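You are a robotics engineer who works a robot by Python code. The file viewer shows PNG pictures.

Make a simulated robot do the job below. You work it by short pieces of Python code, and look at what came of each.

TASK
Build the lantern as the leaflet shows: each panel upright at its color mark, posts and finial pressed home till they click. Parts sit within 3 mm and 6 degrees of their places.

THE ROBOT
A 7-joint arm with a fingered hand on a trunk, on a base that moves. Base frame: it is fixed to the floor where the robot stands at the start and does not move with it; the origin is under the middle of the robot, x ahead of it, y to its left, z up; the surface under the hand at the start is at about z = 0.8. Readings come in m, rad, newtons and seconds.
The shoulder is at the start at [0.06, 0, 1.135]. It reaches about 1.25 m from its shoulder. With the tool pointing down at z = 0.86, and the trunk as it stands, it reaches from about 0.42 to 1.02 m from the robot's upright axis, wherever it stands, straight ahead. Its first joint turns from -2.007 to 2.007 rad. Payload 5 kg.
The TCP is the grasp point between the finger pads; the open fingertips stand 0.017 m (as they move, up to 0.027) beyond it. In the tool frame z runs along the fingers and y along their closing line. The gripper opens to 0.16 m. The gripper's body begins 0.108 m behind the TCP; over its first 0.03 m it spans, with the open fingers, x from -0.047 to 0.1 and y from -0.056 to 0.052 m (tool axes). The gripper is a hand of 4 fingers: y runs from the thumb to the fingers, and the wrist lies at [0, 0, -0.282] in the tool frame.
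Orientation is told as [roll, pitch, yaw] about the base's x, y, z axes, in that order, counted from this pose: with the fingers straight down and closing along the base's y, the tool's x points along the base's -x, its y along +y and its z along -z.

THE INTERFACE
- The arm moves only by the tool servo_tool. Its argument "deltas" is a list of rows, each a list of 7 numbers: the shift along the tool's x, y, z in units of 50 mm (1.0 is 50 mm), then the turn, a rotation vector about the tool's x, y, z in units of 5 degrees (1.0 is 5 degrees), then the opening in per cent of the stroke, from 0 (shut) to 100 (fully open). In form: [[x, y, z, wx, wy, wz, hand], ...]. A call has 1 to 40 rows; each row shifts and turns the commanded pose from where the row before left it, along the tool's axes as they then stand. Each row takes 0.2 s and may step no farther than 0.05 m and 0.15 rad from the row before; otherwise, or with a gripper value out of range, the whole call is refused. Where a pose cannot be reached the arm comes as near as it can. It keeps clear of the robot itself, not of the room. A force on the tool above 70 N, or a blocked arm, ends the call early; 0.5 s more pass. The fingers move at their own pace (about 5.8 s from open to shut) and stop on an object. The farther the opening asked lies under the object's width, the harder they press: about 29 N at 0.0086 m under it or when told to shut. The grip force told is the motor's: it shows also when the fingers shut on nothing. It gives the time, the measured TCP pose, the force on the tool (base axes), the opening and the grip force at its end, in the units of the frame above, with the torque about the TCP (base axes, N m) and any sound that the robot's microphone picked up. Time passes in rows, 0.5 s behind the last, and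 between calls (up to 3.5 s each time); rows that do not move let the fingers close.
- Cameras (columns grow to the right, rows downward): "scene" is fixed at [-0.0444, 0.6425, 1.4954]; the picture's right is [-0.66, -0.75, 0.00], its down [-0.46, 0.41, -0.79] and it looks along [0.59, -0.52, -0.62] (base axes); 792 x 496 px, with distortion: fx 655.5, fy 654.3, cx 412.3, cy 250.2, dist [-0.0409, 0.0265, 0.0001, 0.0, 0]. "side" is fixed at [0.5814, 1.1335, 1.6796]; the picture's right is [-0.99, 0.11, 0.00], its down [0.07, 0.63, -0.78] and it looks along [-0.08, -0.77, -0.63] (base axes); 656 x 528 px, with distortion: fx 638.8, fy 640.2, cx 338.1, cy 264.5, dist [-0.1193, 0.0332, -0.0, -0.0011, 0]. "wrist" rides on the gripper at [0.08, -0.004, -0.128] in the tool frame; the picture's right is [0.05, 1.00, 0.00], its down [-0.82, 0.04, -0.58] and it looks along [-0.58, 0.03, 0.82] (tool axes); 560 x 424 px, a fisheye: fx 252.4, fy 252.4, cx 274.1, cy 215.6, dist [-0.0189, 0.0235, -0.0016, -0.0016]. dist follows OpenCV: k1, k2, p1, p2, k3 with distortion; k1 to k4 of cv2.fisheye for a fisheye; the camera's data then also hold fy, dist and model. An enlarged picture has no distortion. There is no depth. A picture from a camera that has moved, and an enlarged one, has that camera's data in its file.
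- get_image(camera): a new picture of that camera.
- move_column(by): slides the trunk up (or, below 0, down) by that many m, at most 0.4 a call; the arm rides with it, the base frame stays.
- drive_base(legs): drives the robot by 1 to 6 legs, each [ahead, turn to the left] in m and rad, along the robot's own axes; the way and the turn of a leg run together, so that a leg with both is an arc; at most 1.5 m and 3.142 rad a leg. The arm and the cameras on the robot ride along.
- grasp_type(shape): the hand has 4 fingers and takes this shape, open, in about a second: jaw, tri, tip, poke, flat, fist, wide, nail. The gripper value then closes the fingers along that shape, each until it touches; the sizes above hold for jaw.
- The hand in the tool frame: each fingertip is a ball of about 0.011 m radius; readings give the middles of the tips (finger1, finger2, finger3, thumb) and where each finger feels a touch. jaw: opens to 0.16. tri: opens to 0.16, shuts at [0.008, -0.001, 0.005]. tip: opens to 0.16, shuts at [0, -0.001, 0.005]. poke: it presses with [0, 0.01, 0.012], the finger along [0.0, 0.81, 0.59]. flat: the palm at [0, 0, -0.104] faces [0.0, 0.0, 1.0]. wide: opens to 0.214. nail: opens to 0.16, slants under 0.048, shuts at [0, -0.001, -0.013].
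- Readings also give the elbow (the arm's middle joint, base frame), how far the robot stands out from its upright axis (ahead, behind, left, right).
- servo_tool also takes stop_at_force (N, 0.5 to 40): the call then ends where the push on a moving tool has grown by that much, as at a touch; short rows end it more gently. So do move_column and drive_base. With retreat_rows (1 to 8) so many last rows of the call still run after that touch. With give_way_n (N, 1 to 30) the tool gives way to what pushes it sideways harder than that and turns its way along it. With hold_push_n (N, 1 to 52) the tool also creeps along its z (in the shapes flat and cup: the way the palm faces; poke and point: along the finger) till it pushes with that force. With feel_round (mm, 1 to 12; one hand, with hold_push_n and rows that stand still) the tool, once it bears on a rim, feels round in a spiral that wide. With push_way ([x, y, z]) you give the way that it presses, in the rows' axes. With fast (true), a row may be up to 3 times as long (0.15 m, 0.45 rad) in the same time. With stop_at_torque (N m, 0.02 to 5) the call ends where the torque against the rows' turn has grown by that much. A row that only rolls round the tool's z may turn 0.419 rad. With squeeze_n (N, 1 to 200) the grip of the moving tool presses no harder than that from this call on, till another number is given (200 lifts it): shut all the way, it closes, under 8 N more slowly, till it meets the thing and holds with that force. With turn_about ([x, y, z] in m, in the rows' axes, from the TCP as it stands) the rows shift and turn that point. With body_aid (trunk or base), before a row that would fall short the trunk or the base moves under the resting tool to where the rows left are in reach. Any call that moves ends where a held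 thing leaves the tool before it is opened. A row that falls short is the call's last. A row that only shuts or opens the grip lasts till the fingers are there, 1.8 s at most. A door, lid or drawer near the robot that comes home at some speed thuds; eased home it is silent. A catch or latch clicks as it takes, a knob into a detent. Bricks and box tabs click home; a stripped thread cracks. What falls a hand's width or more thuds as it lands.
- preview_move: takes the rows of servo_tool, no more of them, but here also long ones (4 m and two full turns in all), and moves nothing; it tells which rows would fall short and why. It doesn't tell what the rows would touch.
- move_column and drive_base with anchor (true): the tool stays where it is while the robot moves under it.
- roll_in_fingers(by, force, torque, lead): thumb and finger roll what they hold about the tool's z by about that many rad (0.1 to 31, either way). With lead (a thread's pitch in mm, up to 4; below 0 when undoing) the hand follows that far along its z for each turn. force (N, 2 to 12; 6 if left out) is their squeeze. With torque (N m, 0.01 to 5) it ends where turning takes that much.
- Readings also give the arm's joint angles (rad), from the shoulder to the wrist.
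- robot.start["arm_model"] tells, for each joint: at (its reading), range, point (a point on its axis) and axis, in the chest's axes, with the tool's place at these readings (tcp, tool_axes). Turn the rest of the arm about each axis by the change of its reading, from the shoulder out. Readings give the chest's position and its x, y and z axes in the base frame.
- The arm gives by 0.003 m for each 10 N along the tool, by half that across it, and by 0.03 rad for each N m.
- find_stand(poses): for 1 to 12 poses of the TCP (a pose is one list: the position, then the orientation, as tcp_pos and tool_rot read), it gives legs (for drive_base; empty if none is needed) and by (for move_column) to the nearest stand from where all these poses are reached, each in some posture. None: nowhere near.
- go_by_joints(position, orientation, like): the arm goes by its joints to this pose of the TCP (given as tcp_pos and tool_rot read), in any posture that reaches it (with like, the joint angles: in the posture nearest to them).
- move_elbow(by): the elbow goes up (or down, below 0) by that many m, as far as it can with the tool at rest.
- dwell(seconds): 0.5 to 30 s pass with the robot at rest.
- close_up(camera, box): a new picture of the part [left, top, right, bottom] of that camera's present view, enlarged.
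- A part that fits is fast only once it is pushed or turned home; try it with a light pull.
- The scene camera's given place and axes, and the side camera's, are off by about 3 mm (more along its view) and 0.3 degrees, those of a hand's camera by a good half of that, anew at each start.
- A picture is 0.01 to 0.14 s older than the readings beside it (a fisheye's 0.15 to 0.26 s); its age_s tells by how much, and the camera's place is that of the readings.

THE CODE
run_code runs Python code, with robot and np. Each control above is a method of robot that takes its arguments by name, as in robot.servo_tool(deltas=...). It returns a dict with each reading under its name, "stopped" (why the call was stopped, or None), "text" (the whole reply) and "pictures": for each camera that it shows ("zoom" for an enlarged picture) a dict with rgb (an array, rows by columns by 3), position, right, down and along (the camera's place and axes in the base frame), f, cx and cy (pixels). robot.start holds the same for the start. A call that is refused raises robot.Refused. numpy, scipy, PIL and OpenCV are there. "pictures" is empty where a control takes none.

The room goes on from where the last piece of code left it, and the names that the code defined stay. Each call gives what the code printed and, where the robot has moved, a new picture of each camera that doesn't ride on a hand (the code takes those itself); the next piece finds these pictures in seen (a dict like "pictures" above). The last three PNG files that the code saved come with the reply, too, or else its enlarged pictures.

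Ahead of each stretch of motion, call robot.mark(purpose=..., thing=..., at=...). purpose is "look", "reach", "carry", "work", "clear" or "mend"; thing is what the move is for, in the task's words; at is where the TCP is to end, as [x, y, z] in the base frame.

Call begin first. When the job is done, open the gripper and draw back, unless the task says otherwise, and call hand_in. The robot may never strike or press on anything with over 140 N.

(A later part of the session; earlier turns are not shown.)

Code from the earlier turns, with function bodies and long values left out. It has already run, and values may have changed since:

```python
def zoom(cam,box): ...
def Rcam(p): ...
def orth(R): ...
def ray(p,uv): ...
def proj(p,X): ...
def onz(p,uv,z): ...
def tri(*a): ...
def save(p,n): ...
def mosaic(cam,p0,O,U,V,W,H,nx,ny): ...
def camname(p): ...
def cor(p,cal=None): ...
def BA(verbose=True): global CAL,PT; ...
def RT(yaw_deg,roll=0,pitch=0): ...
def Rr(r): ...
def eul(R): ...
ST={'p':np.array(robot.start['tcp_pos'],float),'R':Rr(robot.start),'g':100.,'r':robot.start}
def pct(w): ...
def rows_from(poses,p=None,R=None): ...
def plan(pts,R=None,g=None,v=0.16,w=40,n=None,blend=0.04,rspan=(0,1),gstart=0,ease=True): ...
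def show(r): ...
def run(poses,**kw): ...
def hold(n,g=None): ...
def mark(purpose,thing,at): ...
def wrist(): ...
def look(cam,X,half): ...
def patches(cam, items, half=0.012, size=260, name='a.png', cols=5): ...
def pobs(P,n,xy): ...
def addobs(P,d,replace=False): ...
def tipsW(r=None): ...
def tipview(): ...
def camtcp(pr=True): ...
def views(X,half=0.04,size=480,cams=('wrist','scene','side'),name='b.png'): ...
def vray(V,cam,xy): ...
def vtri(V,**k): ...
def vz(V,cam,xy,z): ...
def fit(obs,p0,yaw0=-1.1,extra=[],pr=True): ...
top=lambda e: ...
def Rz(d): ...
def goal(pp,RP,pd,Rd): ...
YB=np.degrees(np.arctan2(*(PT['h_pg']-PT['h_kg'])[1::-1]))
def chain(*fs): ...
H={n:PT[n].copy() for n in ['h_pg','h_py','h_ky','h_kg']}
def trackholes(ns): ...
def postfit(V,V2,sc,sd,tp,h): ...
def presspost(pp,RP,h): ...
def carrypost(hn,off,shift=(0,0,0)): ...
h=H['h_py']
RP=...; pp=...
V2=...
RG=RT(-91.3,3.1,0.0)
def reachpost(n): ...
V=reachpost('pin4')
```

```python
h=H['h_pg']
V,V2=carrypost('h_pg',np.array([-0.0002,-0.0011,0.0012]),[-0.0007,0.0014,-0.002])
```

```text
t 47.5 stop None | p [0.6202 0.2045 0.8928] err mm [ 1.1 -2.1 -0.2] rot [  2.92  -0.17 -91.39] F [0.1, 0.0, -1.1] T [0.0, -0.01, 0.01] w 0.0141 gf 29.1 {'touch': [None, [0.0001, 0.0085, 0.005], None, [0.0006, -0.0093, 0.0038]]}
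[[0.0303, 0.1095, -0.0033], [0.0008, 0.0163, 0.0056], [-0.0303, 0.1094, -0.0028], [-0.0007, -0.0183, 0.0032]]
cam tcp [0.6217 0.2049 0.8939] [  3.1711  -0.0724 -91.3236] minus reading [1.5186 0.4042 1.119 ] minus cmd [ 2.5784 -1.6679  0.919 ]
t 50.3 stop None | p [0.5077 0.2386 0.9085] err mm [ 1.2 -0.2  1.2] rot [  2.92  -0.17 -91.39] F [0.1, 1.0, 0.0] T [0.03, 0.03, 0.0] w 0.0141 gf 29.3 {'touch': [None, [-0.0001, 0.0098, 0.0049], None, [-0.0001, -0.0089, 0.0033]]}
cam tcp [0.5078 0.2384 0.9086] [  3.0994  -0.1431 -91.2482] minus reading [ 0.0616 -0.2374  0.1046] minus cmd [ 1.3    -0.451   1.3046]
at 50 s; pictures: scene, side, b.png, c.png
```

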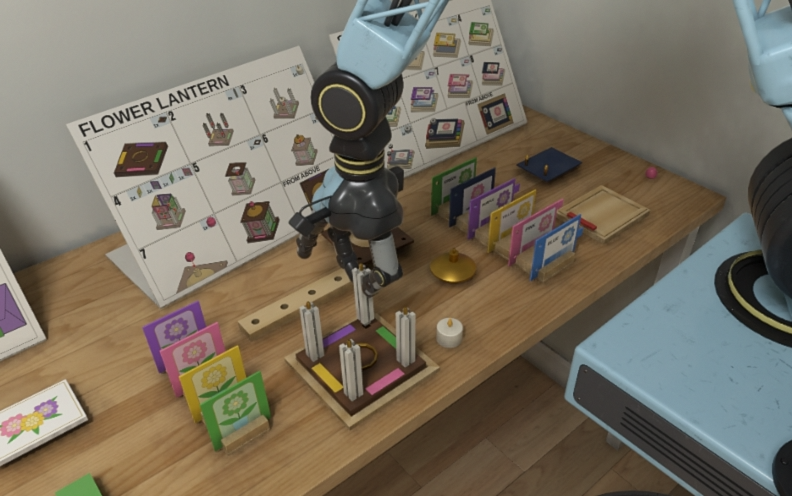

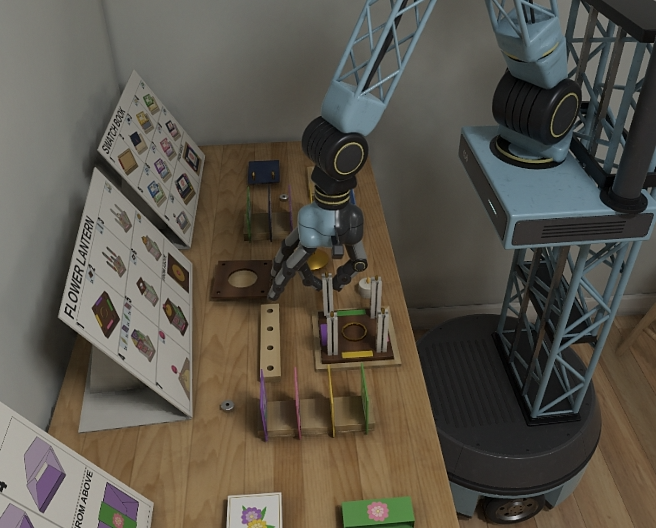

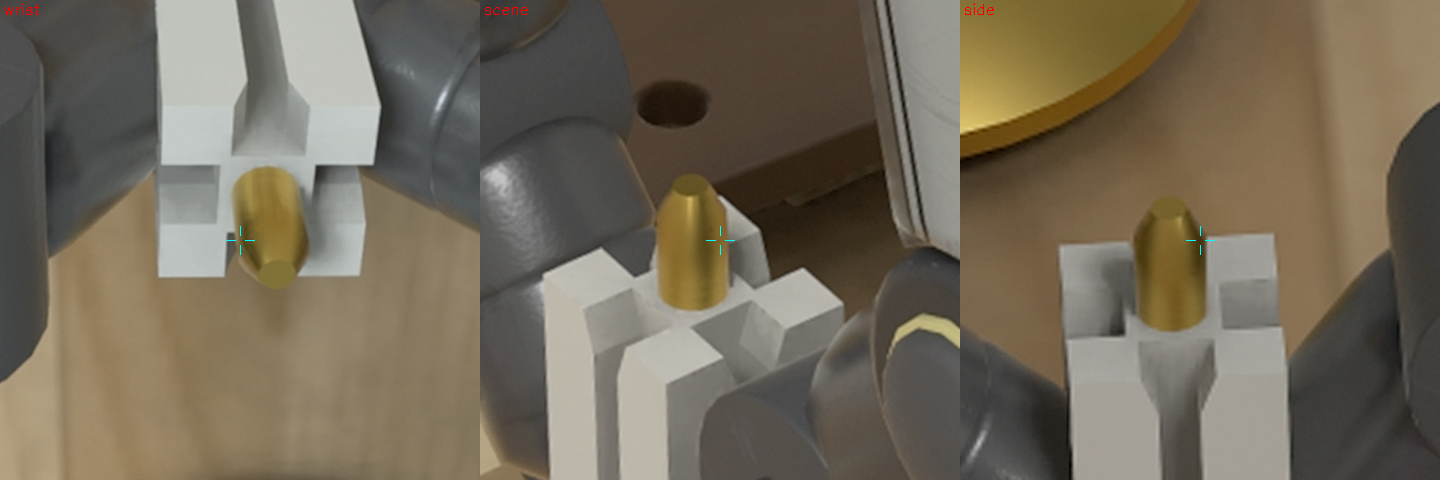

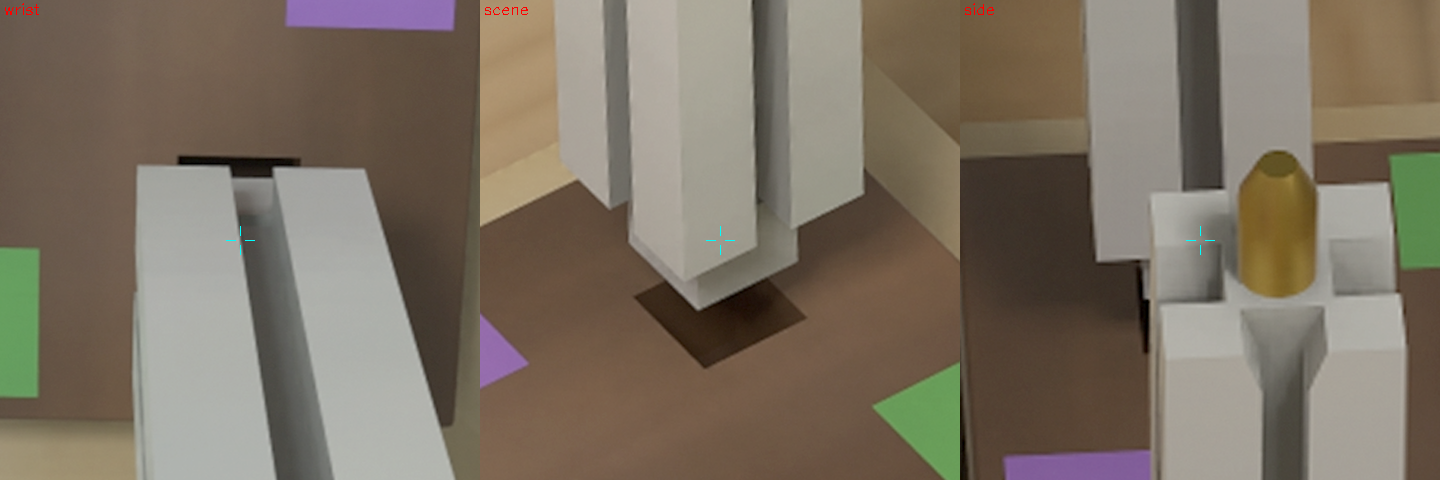

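```python
pp,RP=postfit(V,V2,[(561,160),(686,281),(864,193),(629,241),(698,311),(798,261)],[(1097,262),None,(1144,298),None],[(690,185),(1168,208)],h)
if np.linalg.norm((pp+RP@[0,0,-.0085]-h)[:2])<0.0013: V2=presspost(pp,RP,h)
```

```text
pos [0.5064 0.2384 0.8348] rot deg [-0.235   1.4648 -1.2243] extra [] res [0.04 0.09 0.05 0.12 0.13 0.05 0.08 0.09 0.03 0.03]
tenon tip - hole mm [-0.0481  0.6766  7.105 ]
t 52.0 stop None | p [0.5057 0.2379 0.8926] err mm [-0.8 -0.2  2.9] rot [  2.92  -0.11 -91.39] F [-1.1, 0.8, 6.6] T [0.0, 0.0, -0.03] w 0.0146 gf 28.7 {'touch': [None, [0.0, 0.0091, 0.0042], None, [-0.0004, -0.0094, 0.0043]], 'heard': 'snap'}
cam tcp [0.5067 0.2372 0.893 ] [  3.1731  -0.0871 -91.3074] minus reading [ 1.0451 -0.7261  0.4401] minus cmd [ 0.2354 -0.963   3.3422]
t 52.5 stop None | p [0.5056 0.2379 0.8929] err mm [-0.9 -0.2  0. ] rot [  2.92  -0.11 -91.39] F [-1.4, 0.5, 2.1] T [-0.01, -0.01, 0.0] w 0.0146 gf 28.8 {'touch': [None, [0.0003, 0.0085, 0.0041], None, [0.0006, -0.0091, 0.0042]]}
cam tcp [0.5067 0.2371 0.8934] [  3.1405  -0.1053 -91.2994] minus reading [ 1.0828 -0.7636  0.4593] minus cmd [ 0.1731 -1.0005  0.4615]
at 53 s; pictures: scene, side, c.png
```

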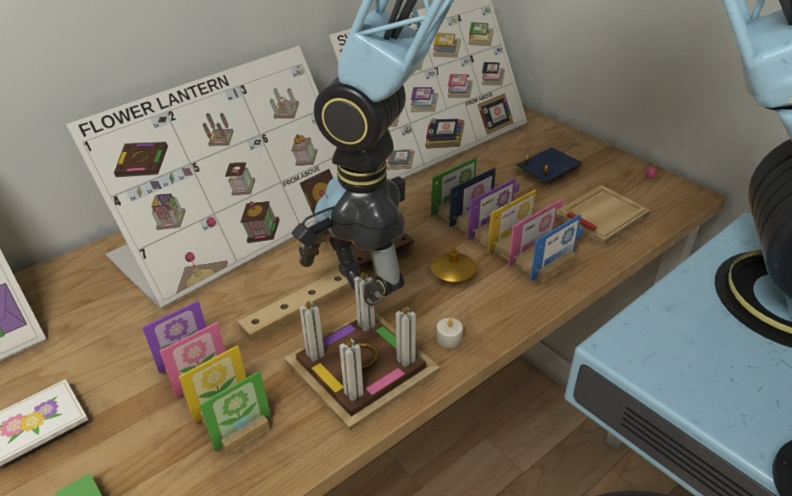

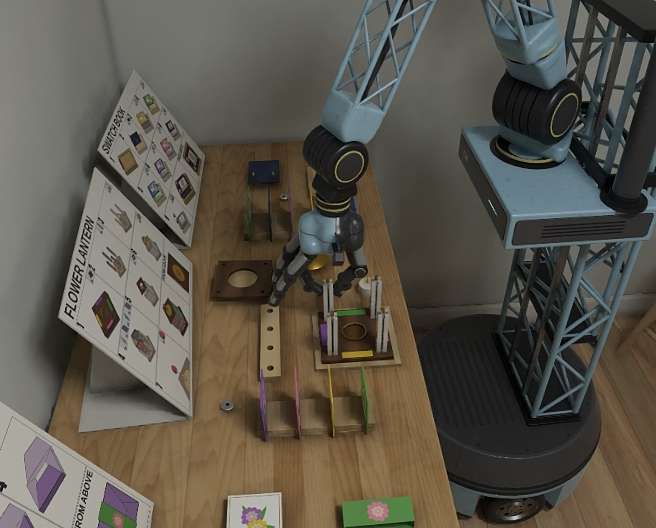

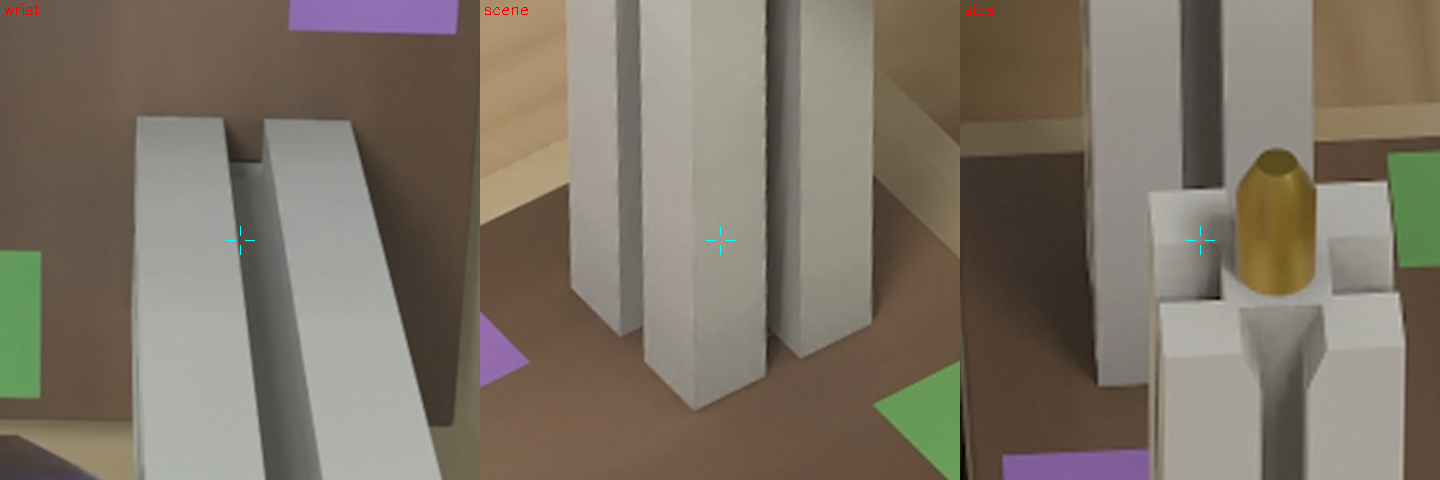

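```python
r=run(plan([ST['p']+[0,0,0.0022]],n=2,ease=False));print(r['fingertips'])
VH=views(np.array(r['tcp_pos'])+[0.03,0.02,0.07],0.13,size=700,cams=('side','scene'),name='a.png')
VC=views([0.4177,0.1539,0.822],0.03,name='b.png')
CEN=H['h_pg']+Rz(YB)@[-0.045,0.045,0]
VR=views(CEN,0.03,name='c.png')
```

```text
t 53.4 stop None | p [0.5065 0.2371 0.8938] err mm [-0.  -1.  -1.3] rot [  2.92  -0.17 -91.56] F [-1.0, 0.8, -2.5] T [0.03, 0.02, -0.01] w 0.0145 gf 29.1 {'touch': [None, [0.0001, 0.0091, 0.005], None, [0.0, -0.009, 0.0044]]}
[[0.0299, 0.0994, 0.003], [0.0005, 0.0158, 0.005], [-0.0296, 0.0944, 0.004], [-0.0007, -0.0183, 0.0032]]
at 53 s; pictures: scene, side, a.png, b.png, c.png
```

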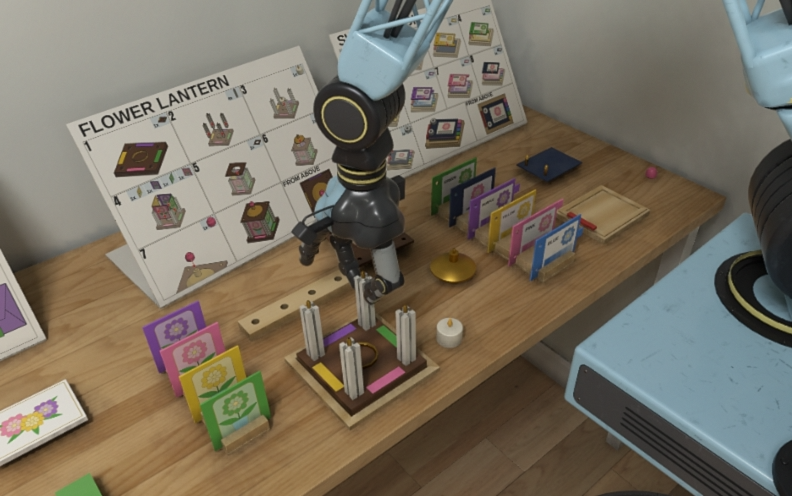

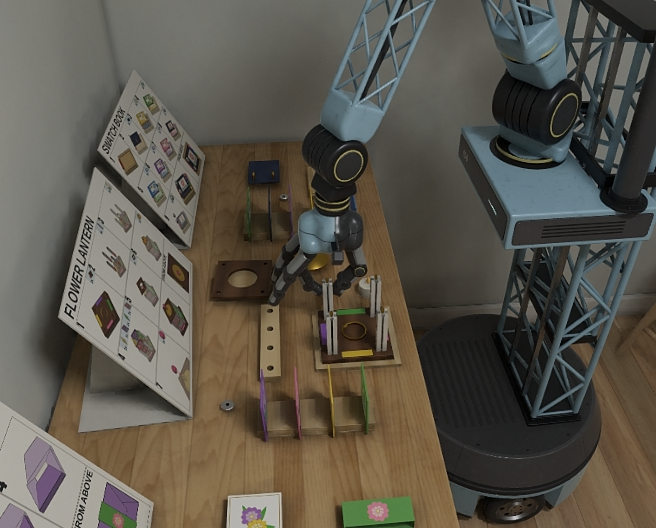

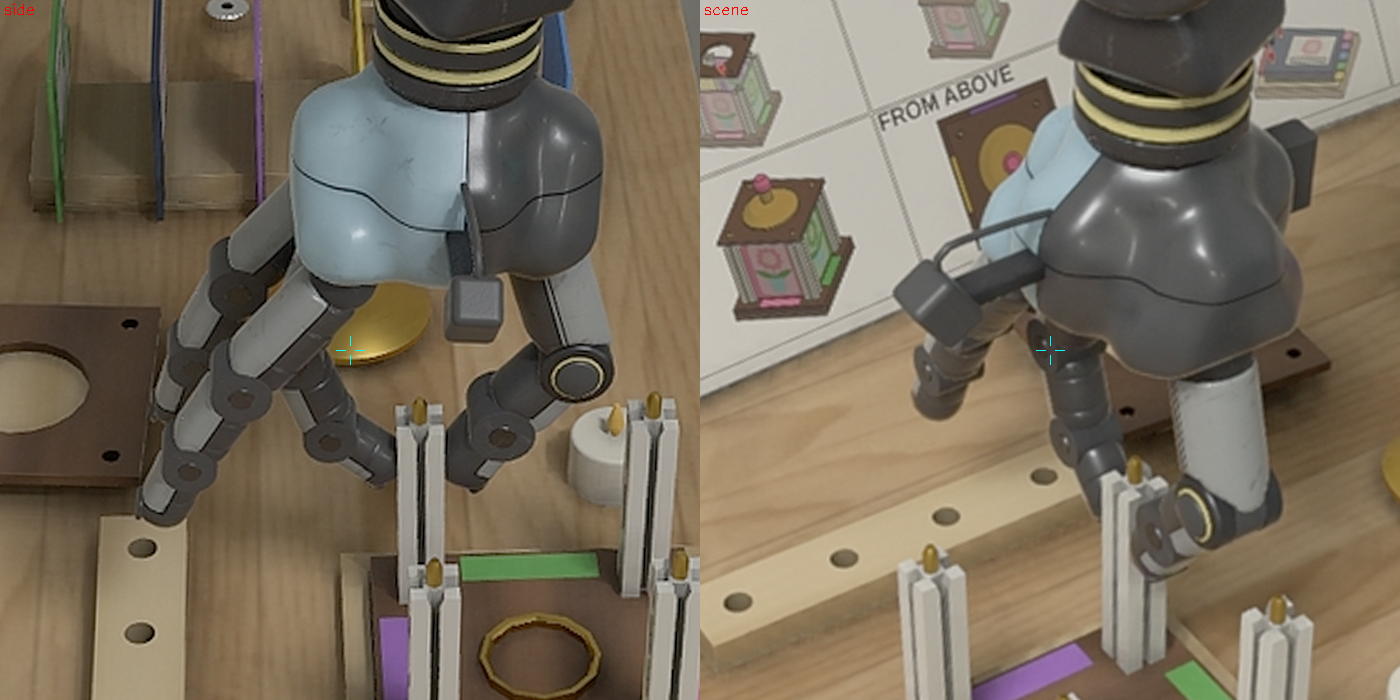

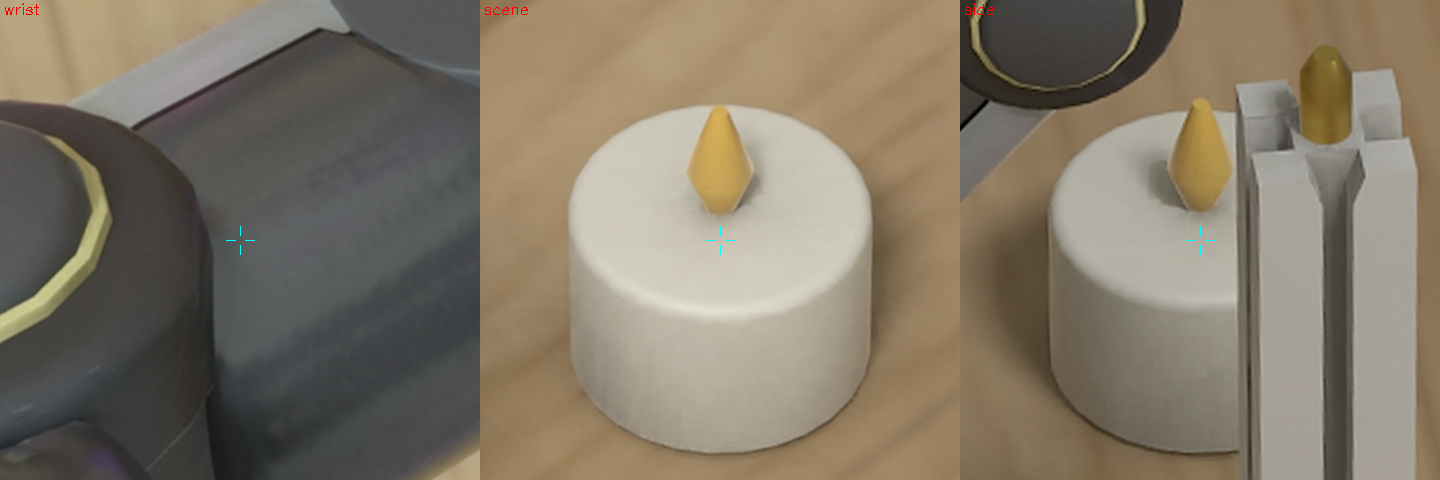

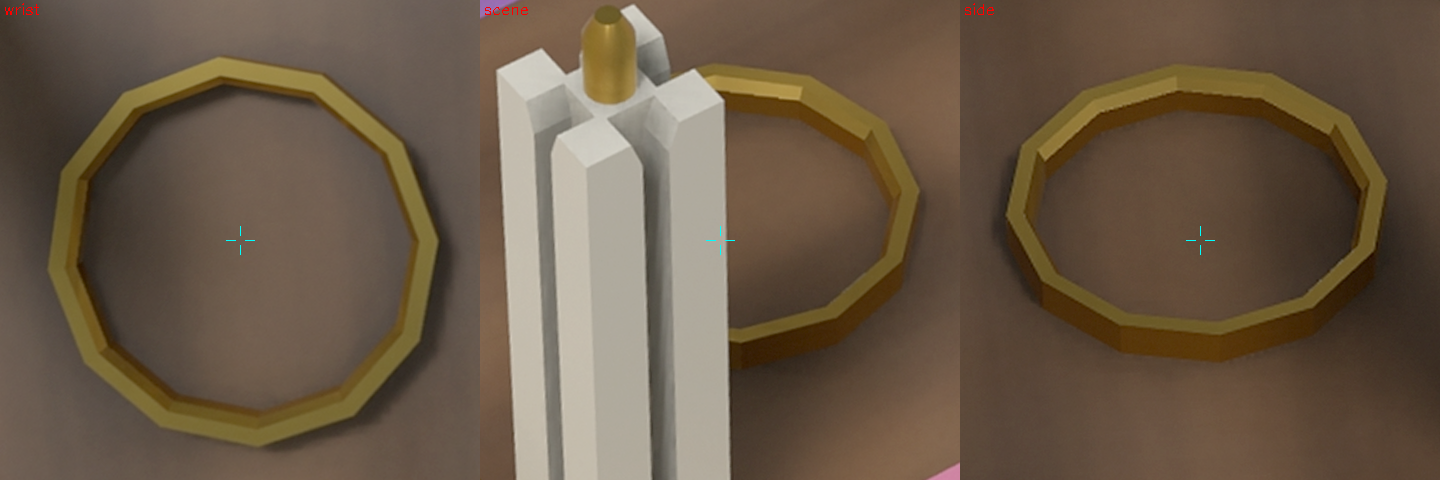

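```python
pt,Rt=camtcp()
def toolpt(V,cam,xy,x):
    o,d=vray(V,cam,xy);o=Rt.T@(o-pt);d=Rt.T@d;return o+d*(x-o[0])/d[0]
for n,xy,x in [('f1 pip',(240,398),.044),('f1 dip',(189,471),.042),('f1 tip',(163,503),.03),('f1 mcp',(343,280),.03),('f2 dip',(329,441),.012),('th ip',(503,438),.014),('th mcp',(575,378),.017),('f1 inner a',(345,313),.03),('f1 inner b',(277,392),.03),('cam',(474,310),.09)]:
    print(n,toolpt(VH,'side',xy,x))
print('candle top',vtri(VC,scene=(720,209),side=(1200,206)),'flame',vtri(VC,scene=(720,108),side=(1200,101)))
print(vz(VC,'scene',(720,452),0.803),vz(VC,'side',(1200,452),0.803))
```

```text
cam tcp [0.508  0.2373 0.8948] [  3.0614  -0.1154 -91.3526] minus reading [1.5312 0.2096 0.9585] minus cmd [ 1.5214 -0.8274 -0.3394]
f1 pip [ 0.044   0.0723 -0.0629]
f1 dip [ 0.042   0.0902 -0.025 ]
f1 tip [0.03   0.0998 0.0023]
f1 mcp [ 0.03    0.0366 -0.1079]
f2 dip [ 0.012   0.0367 -0.0153]
th ip [ 0.014  -0.0299 -0.0206]
th mcp [ 0.017  -0.0541 -0.0538]
f1 inner a [ 0.03    0.0351 -0.0927]
f1 inner b [ 0.03    0.0584 -0.0544]
cam [ 0.09   -0.0045 -0.1432]
candle top (array([0.4177, 0.1539, 0.8275]), [5.007749241220722e-05, 5.0077492412162025e-05]) flame (array([0.4177, 0.1539, 0.8448]), [8.052320960624573e-05, 8.052320960627014e-05])
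[0.4049 0.1673 0.803 ] [0.4207 0.1721 0.803 ]
at 53 s; pictures: none, as the robot has not moved
```

```python
mark('clear','post',ST['p']+[0,0,0.05])
r=run(hold(1,pct(0.028)))
RG=RT(-91.2,3.0,0.0)
t=np.array([0.4177-0.0006,0.1539+0.0008,0.827]);p=ST['p']
mark('reach','candle',t)
r=run(plan([[p[0],p[1],0.972],[t[0]+0.02,t[1],0.968],[t[0],t[1],0.90],t],RG,pct(0.052),blend=0.03,gstart=0.15));camtcp();print(r['fingertips'])
V=views([0.4177,0.1539,0.822],0.05)
```

```text
t 55.0 stop None | p [0.5075 0.2372 0.8945] err mm [ 1.  -0.9 -0.6] rot [  2.92  -0.17 -91.39] F [-0.3, 0.1, 0.0] T [0.05, 0.01, 0.01] w 0.0279 gf 0.0 {'mean force': [-0.77, -0.1, -0.7]}
t 57.7 stop None | p [0.4158 0.1538 0.8266] err mm [-1.3 -0.9 -0.4] rot [  2.92  -0.17 -91.39] F [0.0, 0.4, -0.5] T [0.05, 0.04, 0.03] w 0.0509 gf 0.1 {}
cam tcp [0.4167 0.1542 0.828 ] [  3.1394  -0.1148 -91.4173] minus reading [0.9137 0.3967 1.3725] minus cmd [-0.3863 -0.5033  0.9725]
[[0.0304, 0.1241, -0.0152], [0.0007, 0.036, 0.0061], [-0.0296, 0.1252, -0.0149], [-0.0001, -0.0389, 0.004]]
at 58 s; pictures: scene, side, b.png
```

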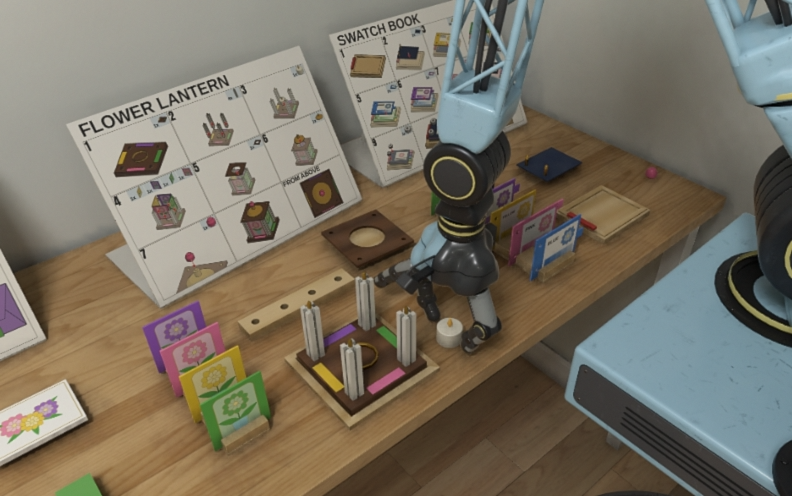

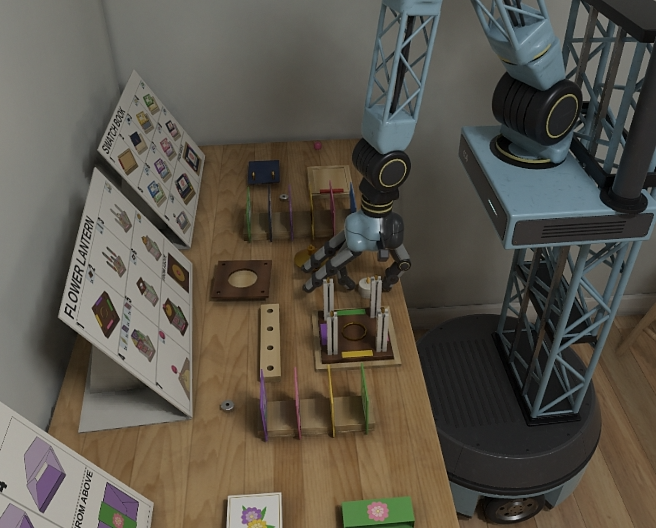

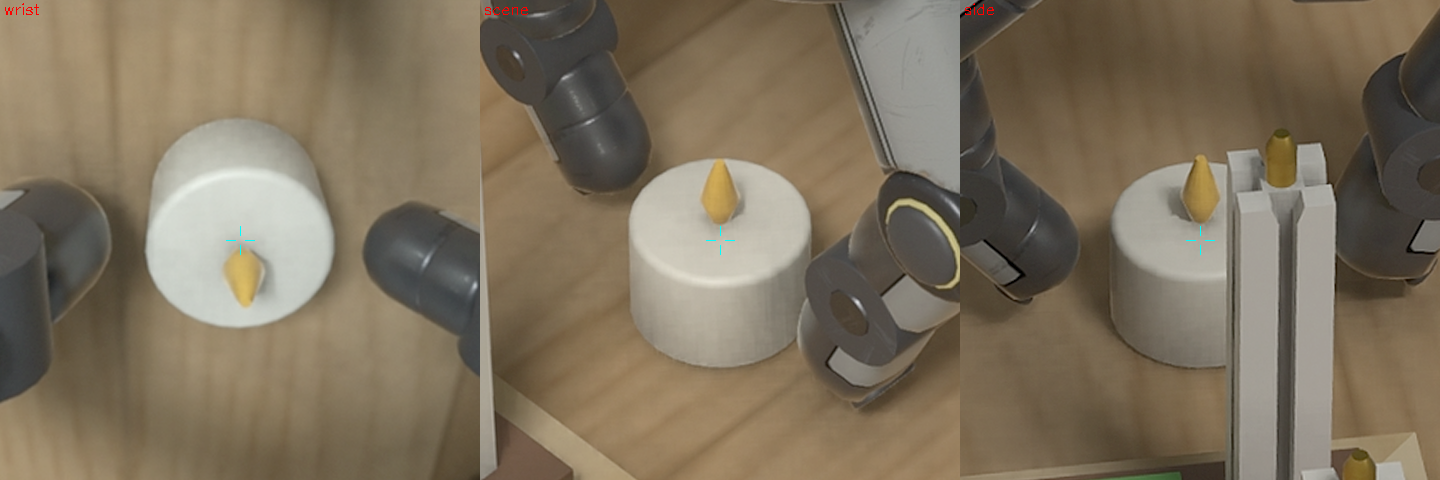

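```python
q=ST['p']+[0.0005,0,-0.001]
r=run([(q,ST['R'],pct(0.032)),(q,ST['R'],pct(0.032)),(q,ST['R'],pct(0.032))],squeeze_n=10);camtcp();print(r['fingertips'])
CORN={'pg':(45,-45),'py':(45,45),'ky':(-45,45),'kg':(-45,-45)}
def pins(): return {n:CEN+Rz(YB)@[a/1000,b/1000,0.1012] for n,(a,b) in CORN.items()}
def pinviews(name='a.png',cams=('scene','side')):
    out={};ims=[]
    for i,c in enumerate(cams):
        P=patches(c,pins(),half=0.008,size=260,name=None)
        for n in P: P[n]['c']=P[n]['c']+[0,260*i];out[c+n]=P[n]
        ims.append(np.hstack([P[n]['im'] for n in P]))
    save(np.vstack(ims),name);return out
PV=pinviews()
V=views([0.4177,0.1539,0.822],0.05)
```

```text
t 58.8 stop None | p [0.4179 0.1532 0.826 ] err mm [ 0.3 -1.5  0. ] rot [  2.92  -0.17 -91.39] F [-0.3, 0.3, 0.3] T [0.04, 0.04, 0.04] w 0.0328 gf 8.4 {'mean force': [-0.08, 0.04, 0.3], 'touch': [None, [0.0002, 0.0187, 0.0057], None, [0.0006, -0.0178, 0.0052]]}
cam tcp [0.4179 0.1532 0.8258] [  3.1066  -0.0082 -91.3693] minus reading [ 0.0139  0.0433 -0.1835] minus cmd [ 0.3139 -1.4567 -0.1835]
[[0.0301, 0.1204, -0.0113], [-0.0003, 0.0266, 0.006], [-0.0305, 0.1199, -0.0099], [-0.0004, -0.0284, 0.0042]]
at 59 s; pictures: scene, side, a.png, b.png
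```

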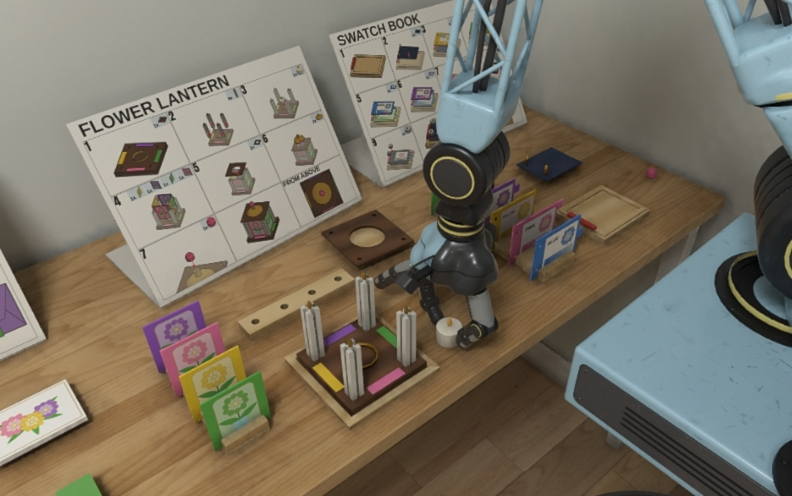

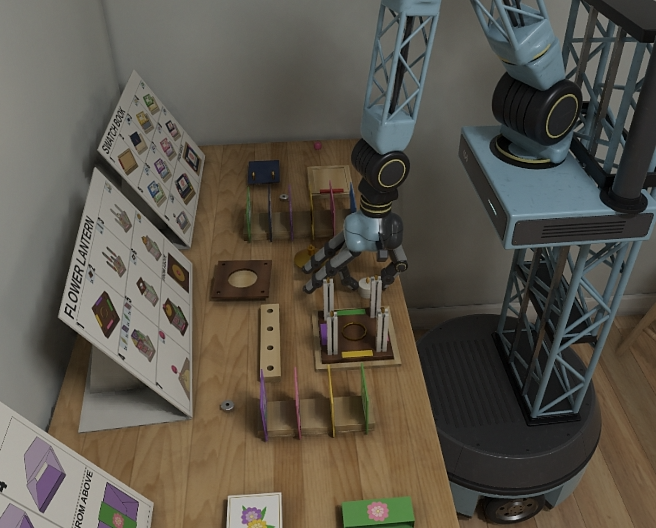

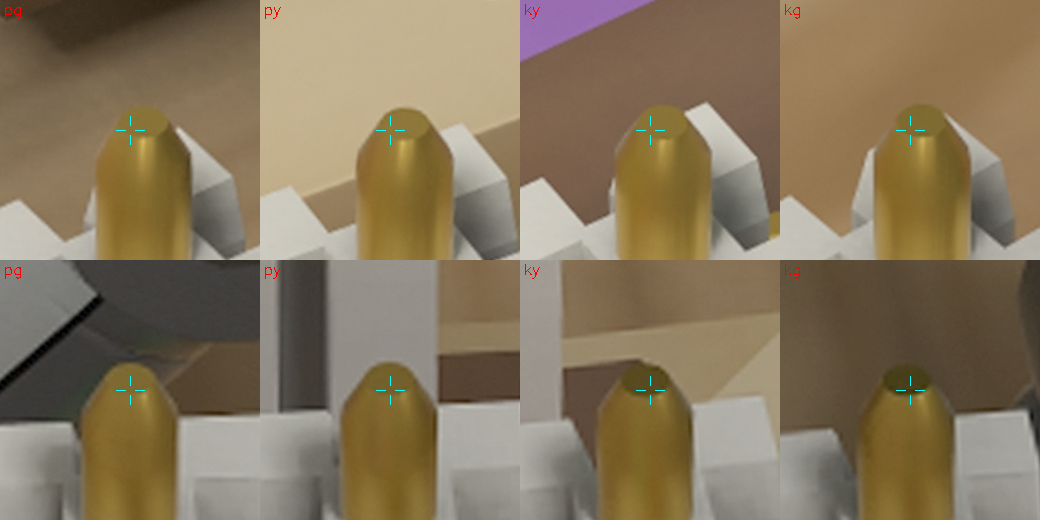

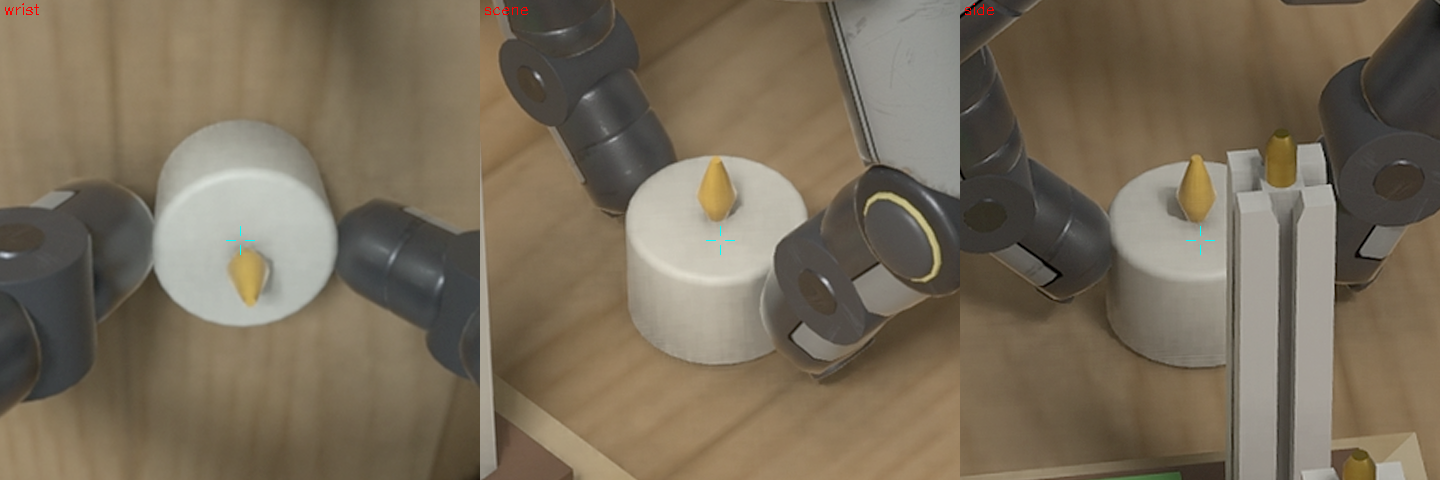

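```python
def fitsq(P):
    ns=list(P);A=np.array([CORN[n] for n in ns])/1000.;B=np.array([P[n][:2] for n in ns])
    a,b=A-A.mean(0),B-B.mean(0);th=np.arctan2((a[:,0]*b[:,1]-a[:,1]*b[:,0]).sum(),(a*b).sum())
    c=B.mean(0)-Rz(np.degrees(th))[:2,:2]@A.mean(0)
    print('centre',c,'yaw',np.degrees(th),'res',np.round((B-c-A@Rz(np.degrees(th))[:2,:2].T)*1000,2).tolist(),'z',[round(P[n][2],4) for n in ns]);return c,np.degrees(th)
def setpins(PV,sc,sd):
    global CEN,YB
    P={n:vtri(PV,**{'scene'+n:a,'side'+n:b})[0] for n,a,b in zip(CORN,sc,sd) if a and b}
    c,YB=fitsq(P);CEN=np.r_[c,CEN[2]]
setpins(PV,[(143,122),(404,124),(663,123),(920,121)],[(129,378),(388,378),(645,380),(906,380)])
mark('carry','candle',CEN+[0,0,0.023])
p=ST['p'];t=CEN+[-0.0005,0.0005,0.036]
r=run(plan([[p[0],p[1],0.975],[t[0],t[1],0.972],t],blend=0.035,v=0.14));camtcp();print(r['fingertips'])
V=views(CEN+[0,0,0.025],0.04)
VH=views(CEN+[0.03,0.0,0.08],0.09,size=600,cams=('side','scene'),name='a.png')
```

```text
centre [0.4622 0.2826] yaw -1.140643667616569 res [[-0.05, 0.02], [-0.04, -0.02], [0.04, -0.07], [0.06, 0.07]] z [np.float64(0.9206), np.float64(0.9205), np.float64(0.9203), np.float64(0.9205)]
t 62.5 stop None | p [0.4637 0.2814 0.8552] err mm [ 2.  -1.7 -0. ] rot [  2.86  -0.17 -91.39] F [-0.2, 0.6, 0.3] T [0.0, 0.01, -0.01] w 0.0328 gf 4.6 {'touch': [None, [0.0002, 0.0194, 0.0054], None, [0.0003, -0.0185, 0.0055]]}
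cam tcp [0.4636 0.2824 0.8556] [  2.9906  -0.1489 -91.3839] minus reading [-0.0728  1.034   0.3923] minus cmd [ 1.9239 -0.6725  0.3794]
[[0.0301, 0.107, -0.0018], [-0.0003, 0.0266, 0.006], [-0.0303, 0.1067, -0.0009], [-0.0004, -0.0284, 0.0042]]
at 63 s; pictures: scene, side, b.png, a.png
```

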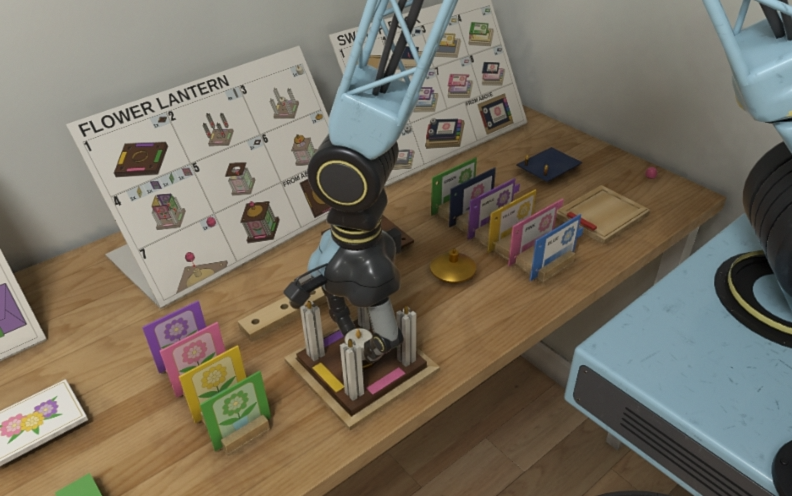

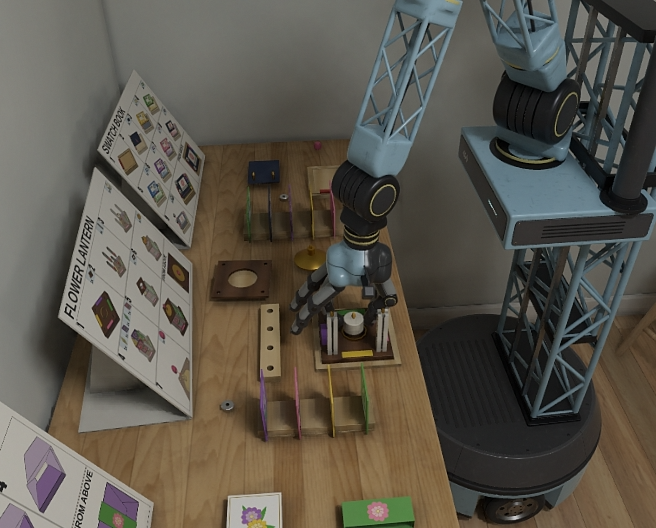

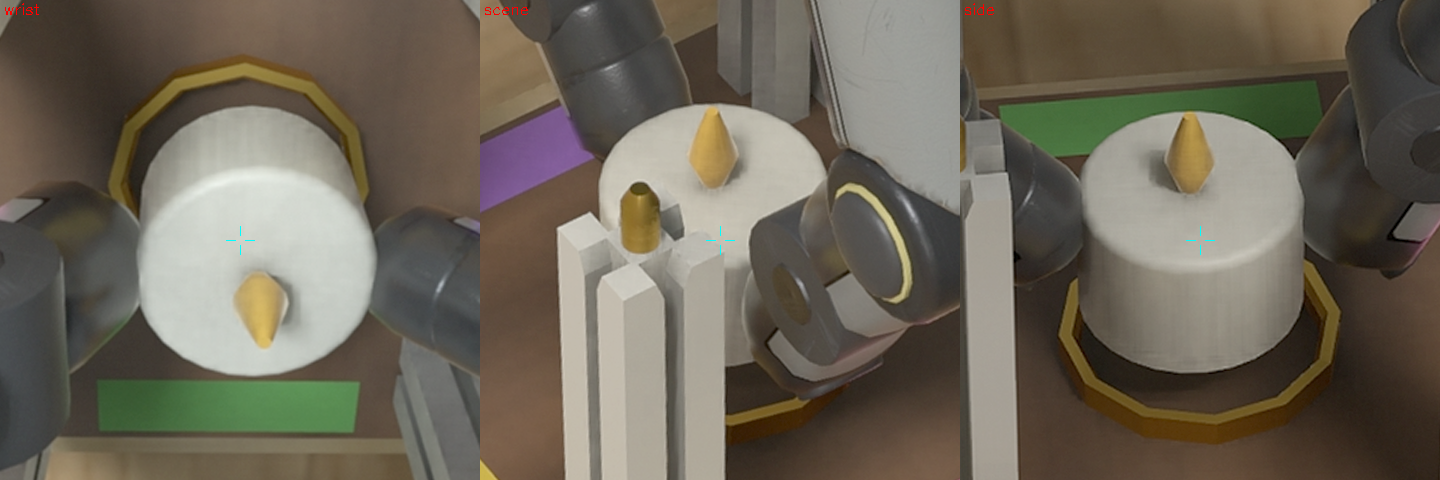

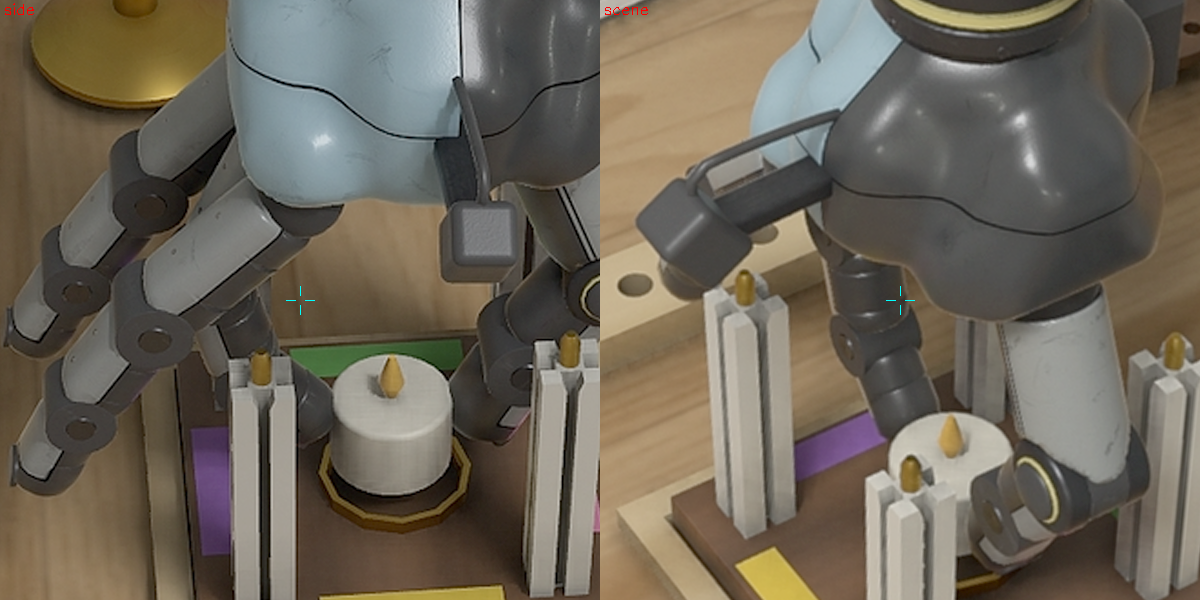

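```python
c1=vtri(V,scene=(713,184),side=(1190,190));c2=vtri(V,scene=(712,110),side=(1189,115));print(c1,c2)
ax=(c2[0]-c1[0]);ax/=np.linalg.norm(ax);bot=c1[0]-ax*0.0243;print(ax,(bot-CEN)*1000)
d=CEN-bot;p=ST['p']+[d[0],d[1],0];gap=-d[2]
r=run([(p-[0,0,z],ST['R'],ST['g']) for z in np.linspace(0.003,gap+0.0008,5)],stop_at_force=3);camtcp();print(r['fingertips'])
if r['stopped']: ST['p'][:2]=p[:2]
V=views(CEN+[0,0,0.02],0.04)
```

```text
(array([0.4639, 0.2828, 0.8562]), [2.7173787787073242e-05, 2.71737877870182e-05]) (array([0.4641, 0.2829, 0.8734]), [4.523695194877626e-05, 4.5236951948725494e-05])
[0.0097 0.0041 0.9999] [ 1.4774  0.1162 12.7133]
t 64.1 stop None | p [0.4612 0.2818 0.8432] err mm [ 1.  -1.2  1.5] rot [  3.04  -0.11 -91.44] F [0.6, 0.6, 2.2] T [0.0, -0.02, -0.04] w 0.032 gf 2.4 {'touch': [None, [-0.0007, 0.0189, 0.0058], None, [0.0001, -0.0178, 0.0054]]}
cam tcp [0.4607 0.2833 0.8423] [  3.1126  -0.0217 -91.3337] minus reading [-0.5234  1.5186 -0.8634] minus cmd [0.4507 0.3283 0.6369]
[[0.0297, 0.1024, 0.0018], [-0.0003, 0.0266, 0.006], [-0.0307, 0.1008, 0.0012], [-0.0004, -0.0284, 0.0042]]
at 64 s; pictures: scene, side, b.png
```

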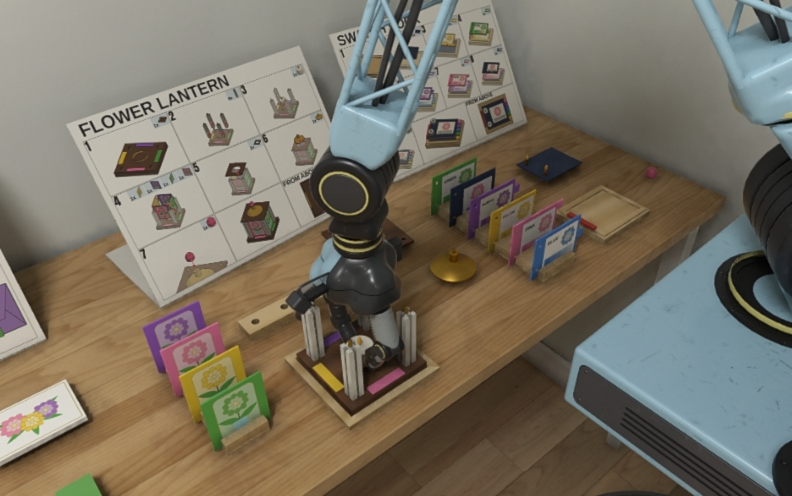

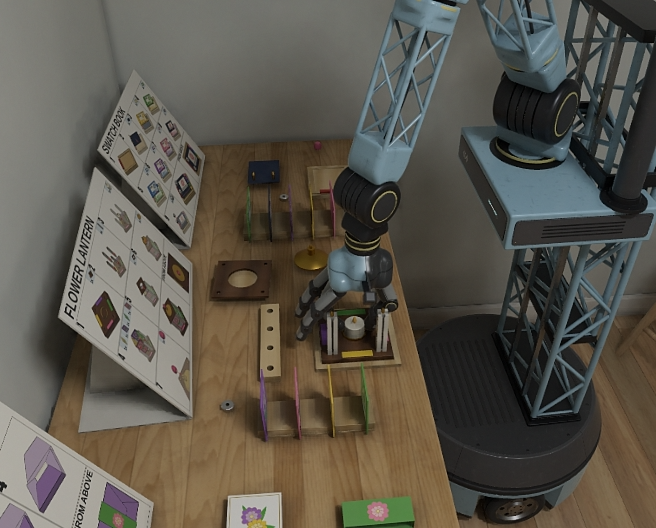

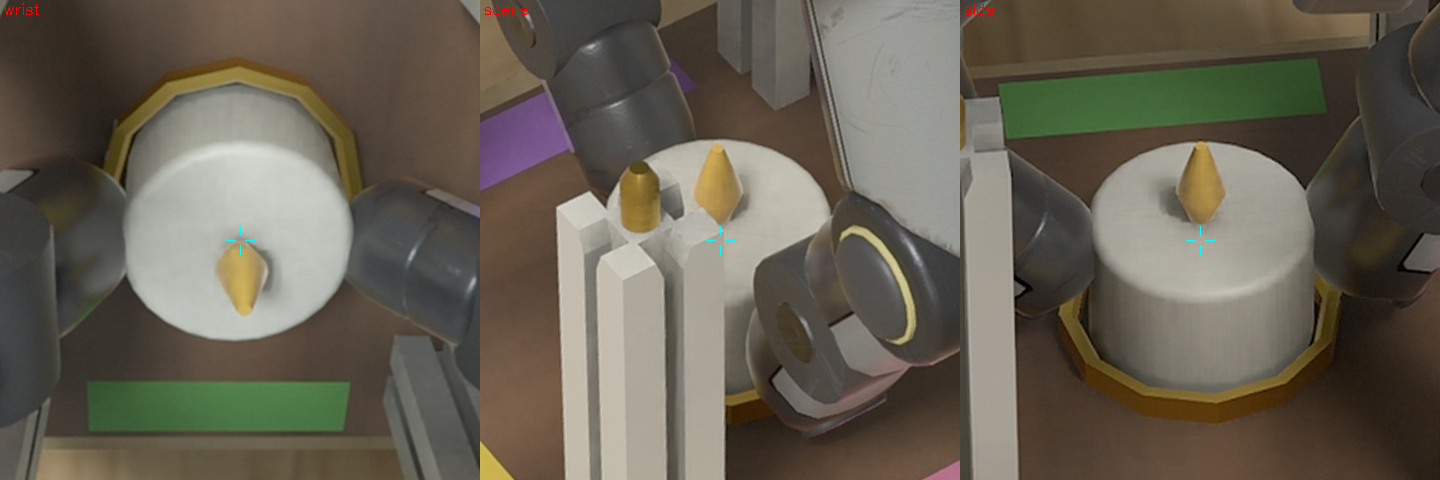

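```python
mark('clear','candle',ST['p']+[0,0,0.12])
r=run(hold(1,pct(0.047)))
PAN={c:(PT[c+'_L']+PT[c+'_R'])/2 for c in 'gykp'};print(PAN)
RG=RT(-91.0,5.0,0.0)
t=PAN['p']+[-0.0012,0.0006,-0.007];p=ST['p']
mark('reach','purple panel',t)
r=run(plan([[p[0],p[1],0.98],[t[0],t[1],0.975],t+[0,0,0.03]],RG,pct(0.017),blend=0.04,gstart=0.35,rspan=(0.35,0.9)));camtcp();print(r['fingertips'])
V=views(PAN['p'],0.05)
VC=views(CEN+[0,0,0.02],0.04,name='c.png')
PV=pinviews()
```

```text
t 65.6 stop None | p [0.4608 0.2835 0.8417] err mm [0.6 0.5 0. ] rot [  3.04  -0.11 -91.44] F [0.1, 0.6, 0.6] T [-0.01, -0.02, 0.0] w 0.0455 gf 0.0 {'mean force': [-0.01, 0.02, 0.96]}
{'g': array([0.4694, 0.4679, 0.8951]), 'y': array([0.5243, 0.4669, 0.8951]), 'k': array([0.5791, 0.4658, 0.8951]), 'p': array([0.6342, 0.4647, 0.8952])}
t 69.2 stop None | p [0.6327 0.4643 0.9177] err mm [-0.3 -1.  -0.5] rot [  4.87  -0.06 -90.99] F [-0.1, -0.1, 0.0] T [0.0, -0.02, 0.0] w 0.016 gf 0.1 {}
cam tcp [0.6331 0.4629 0.9185] [  5.0408  -0.0629 -90.9706] minus reading [ 0.3753 -1.3862  0.8351] minus cmd [ 0.1078 -2.3439  0.3807]
[[0.0295, 0.1203, -0.0107], [-0.0001, 0.0195, 0.006], [-0.03, 0.1243, -0.015], [-0.0001, -0.0211, 0.0032]]
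at 69 s; pictures: scene, side, b.png, c.png, a.png
```

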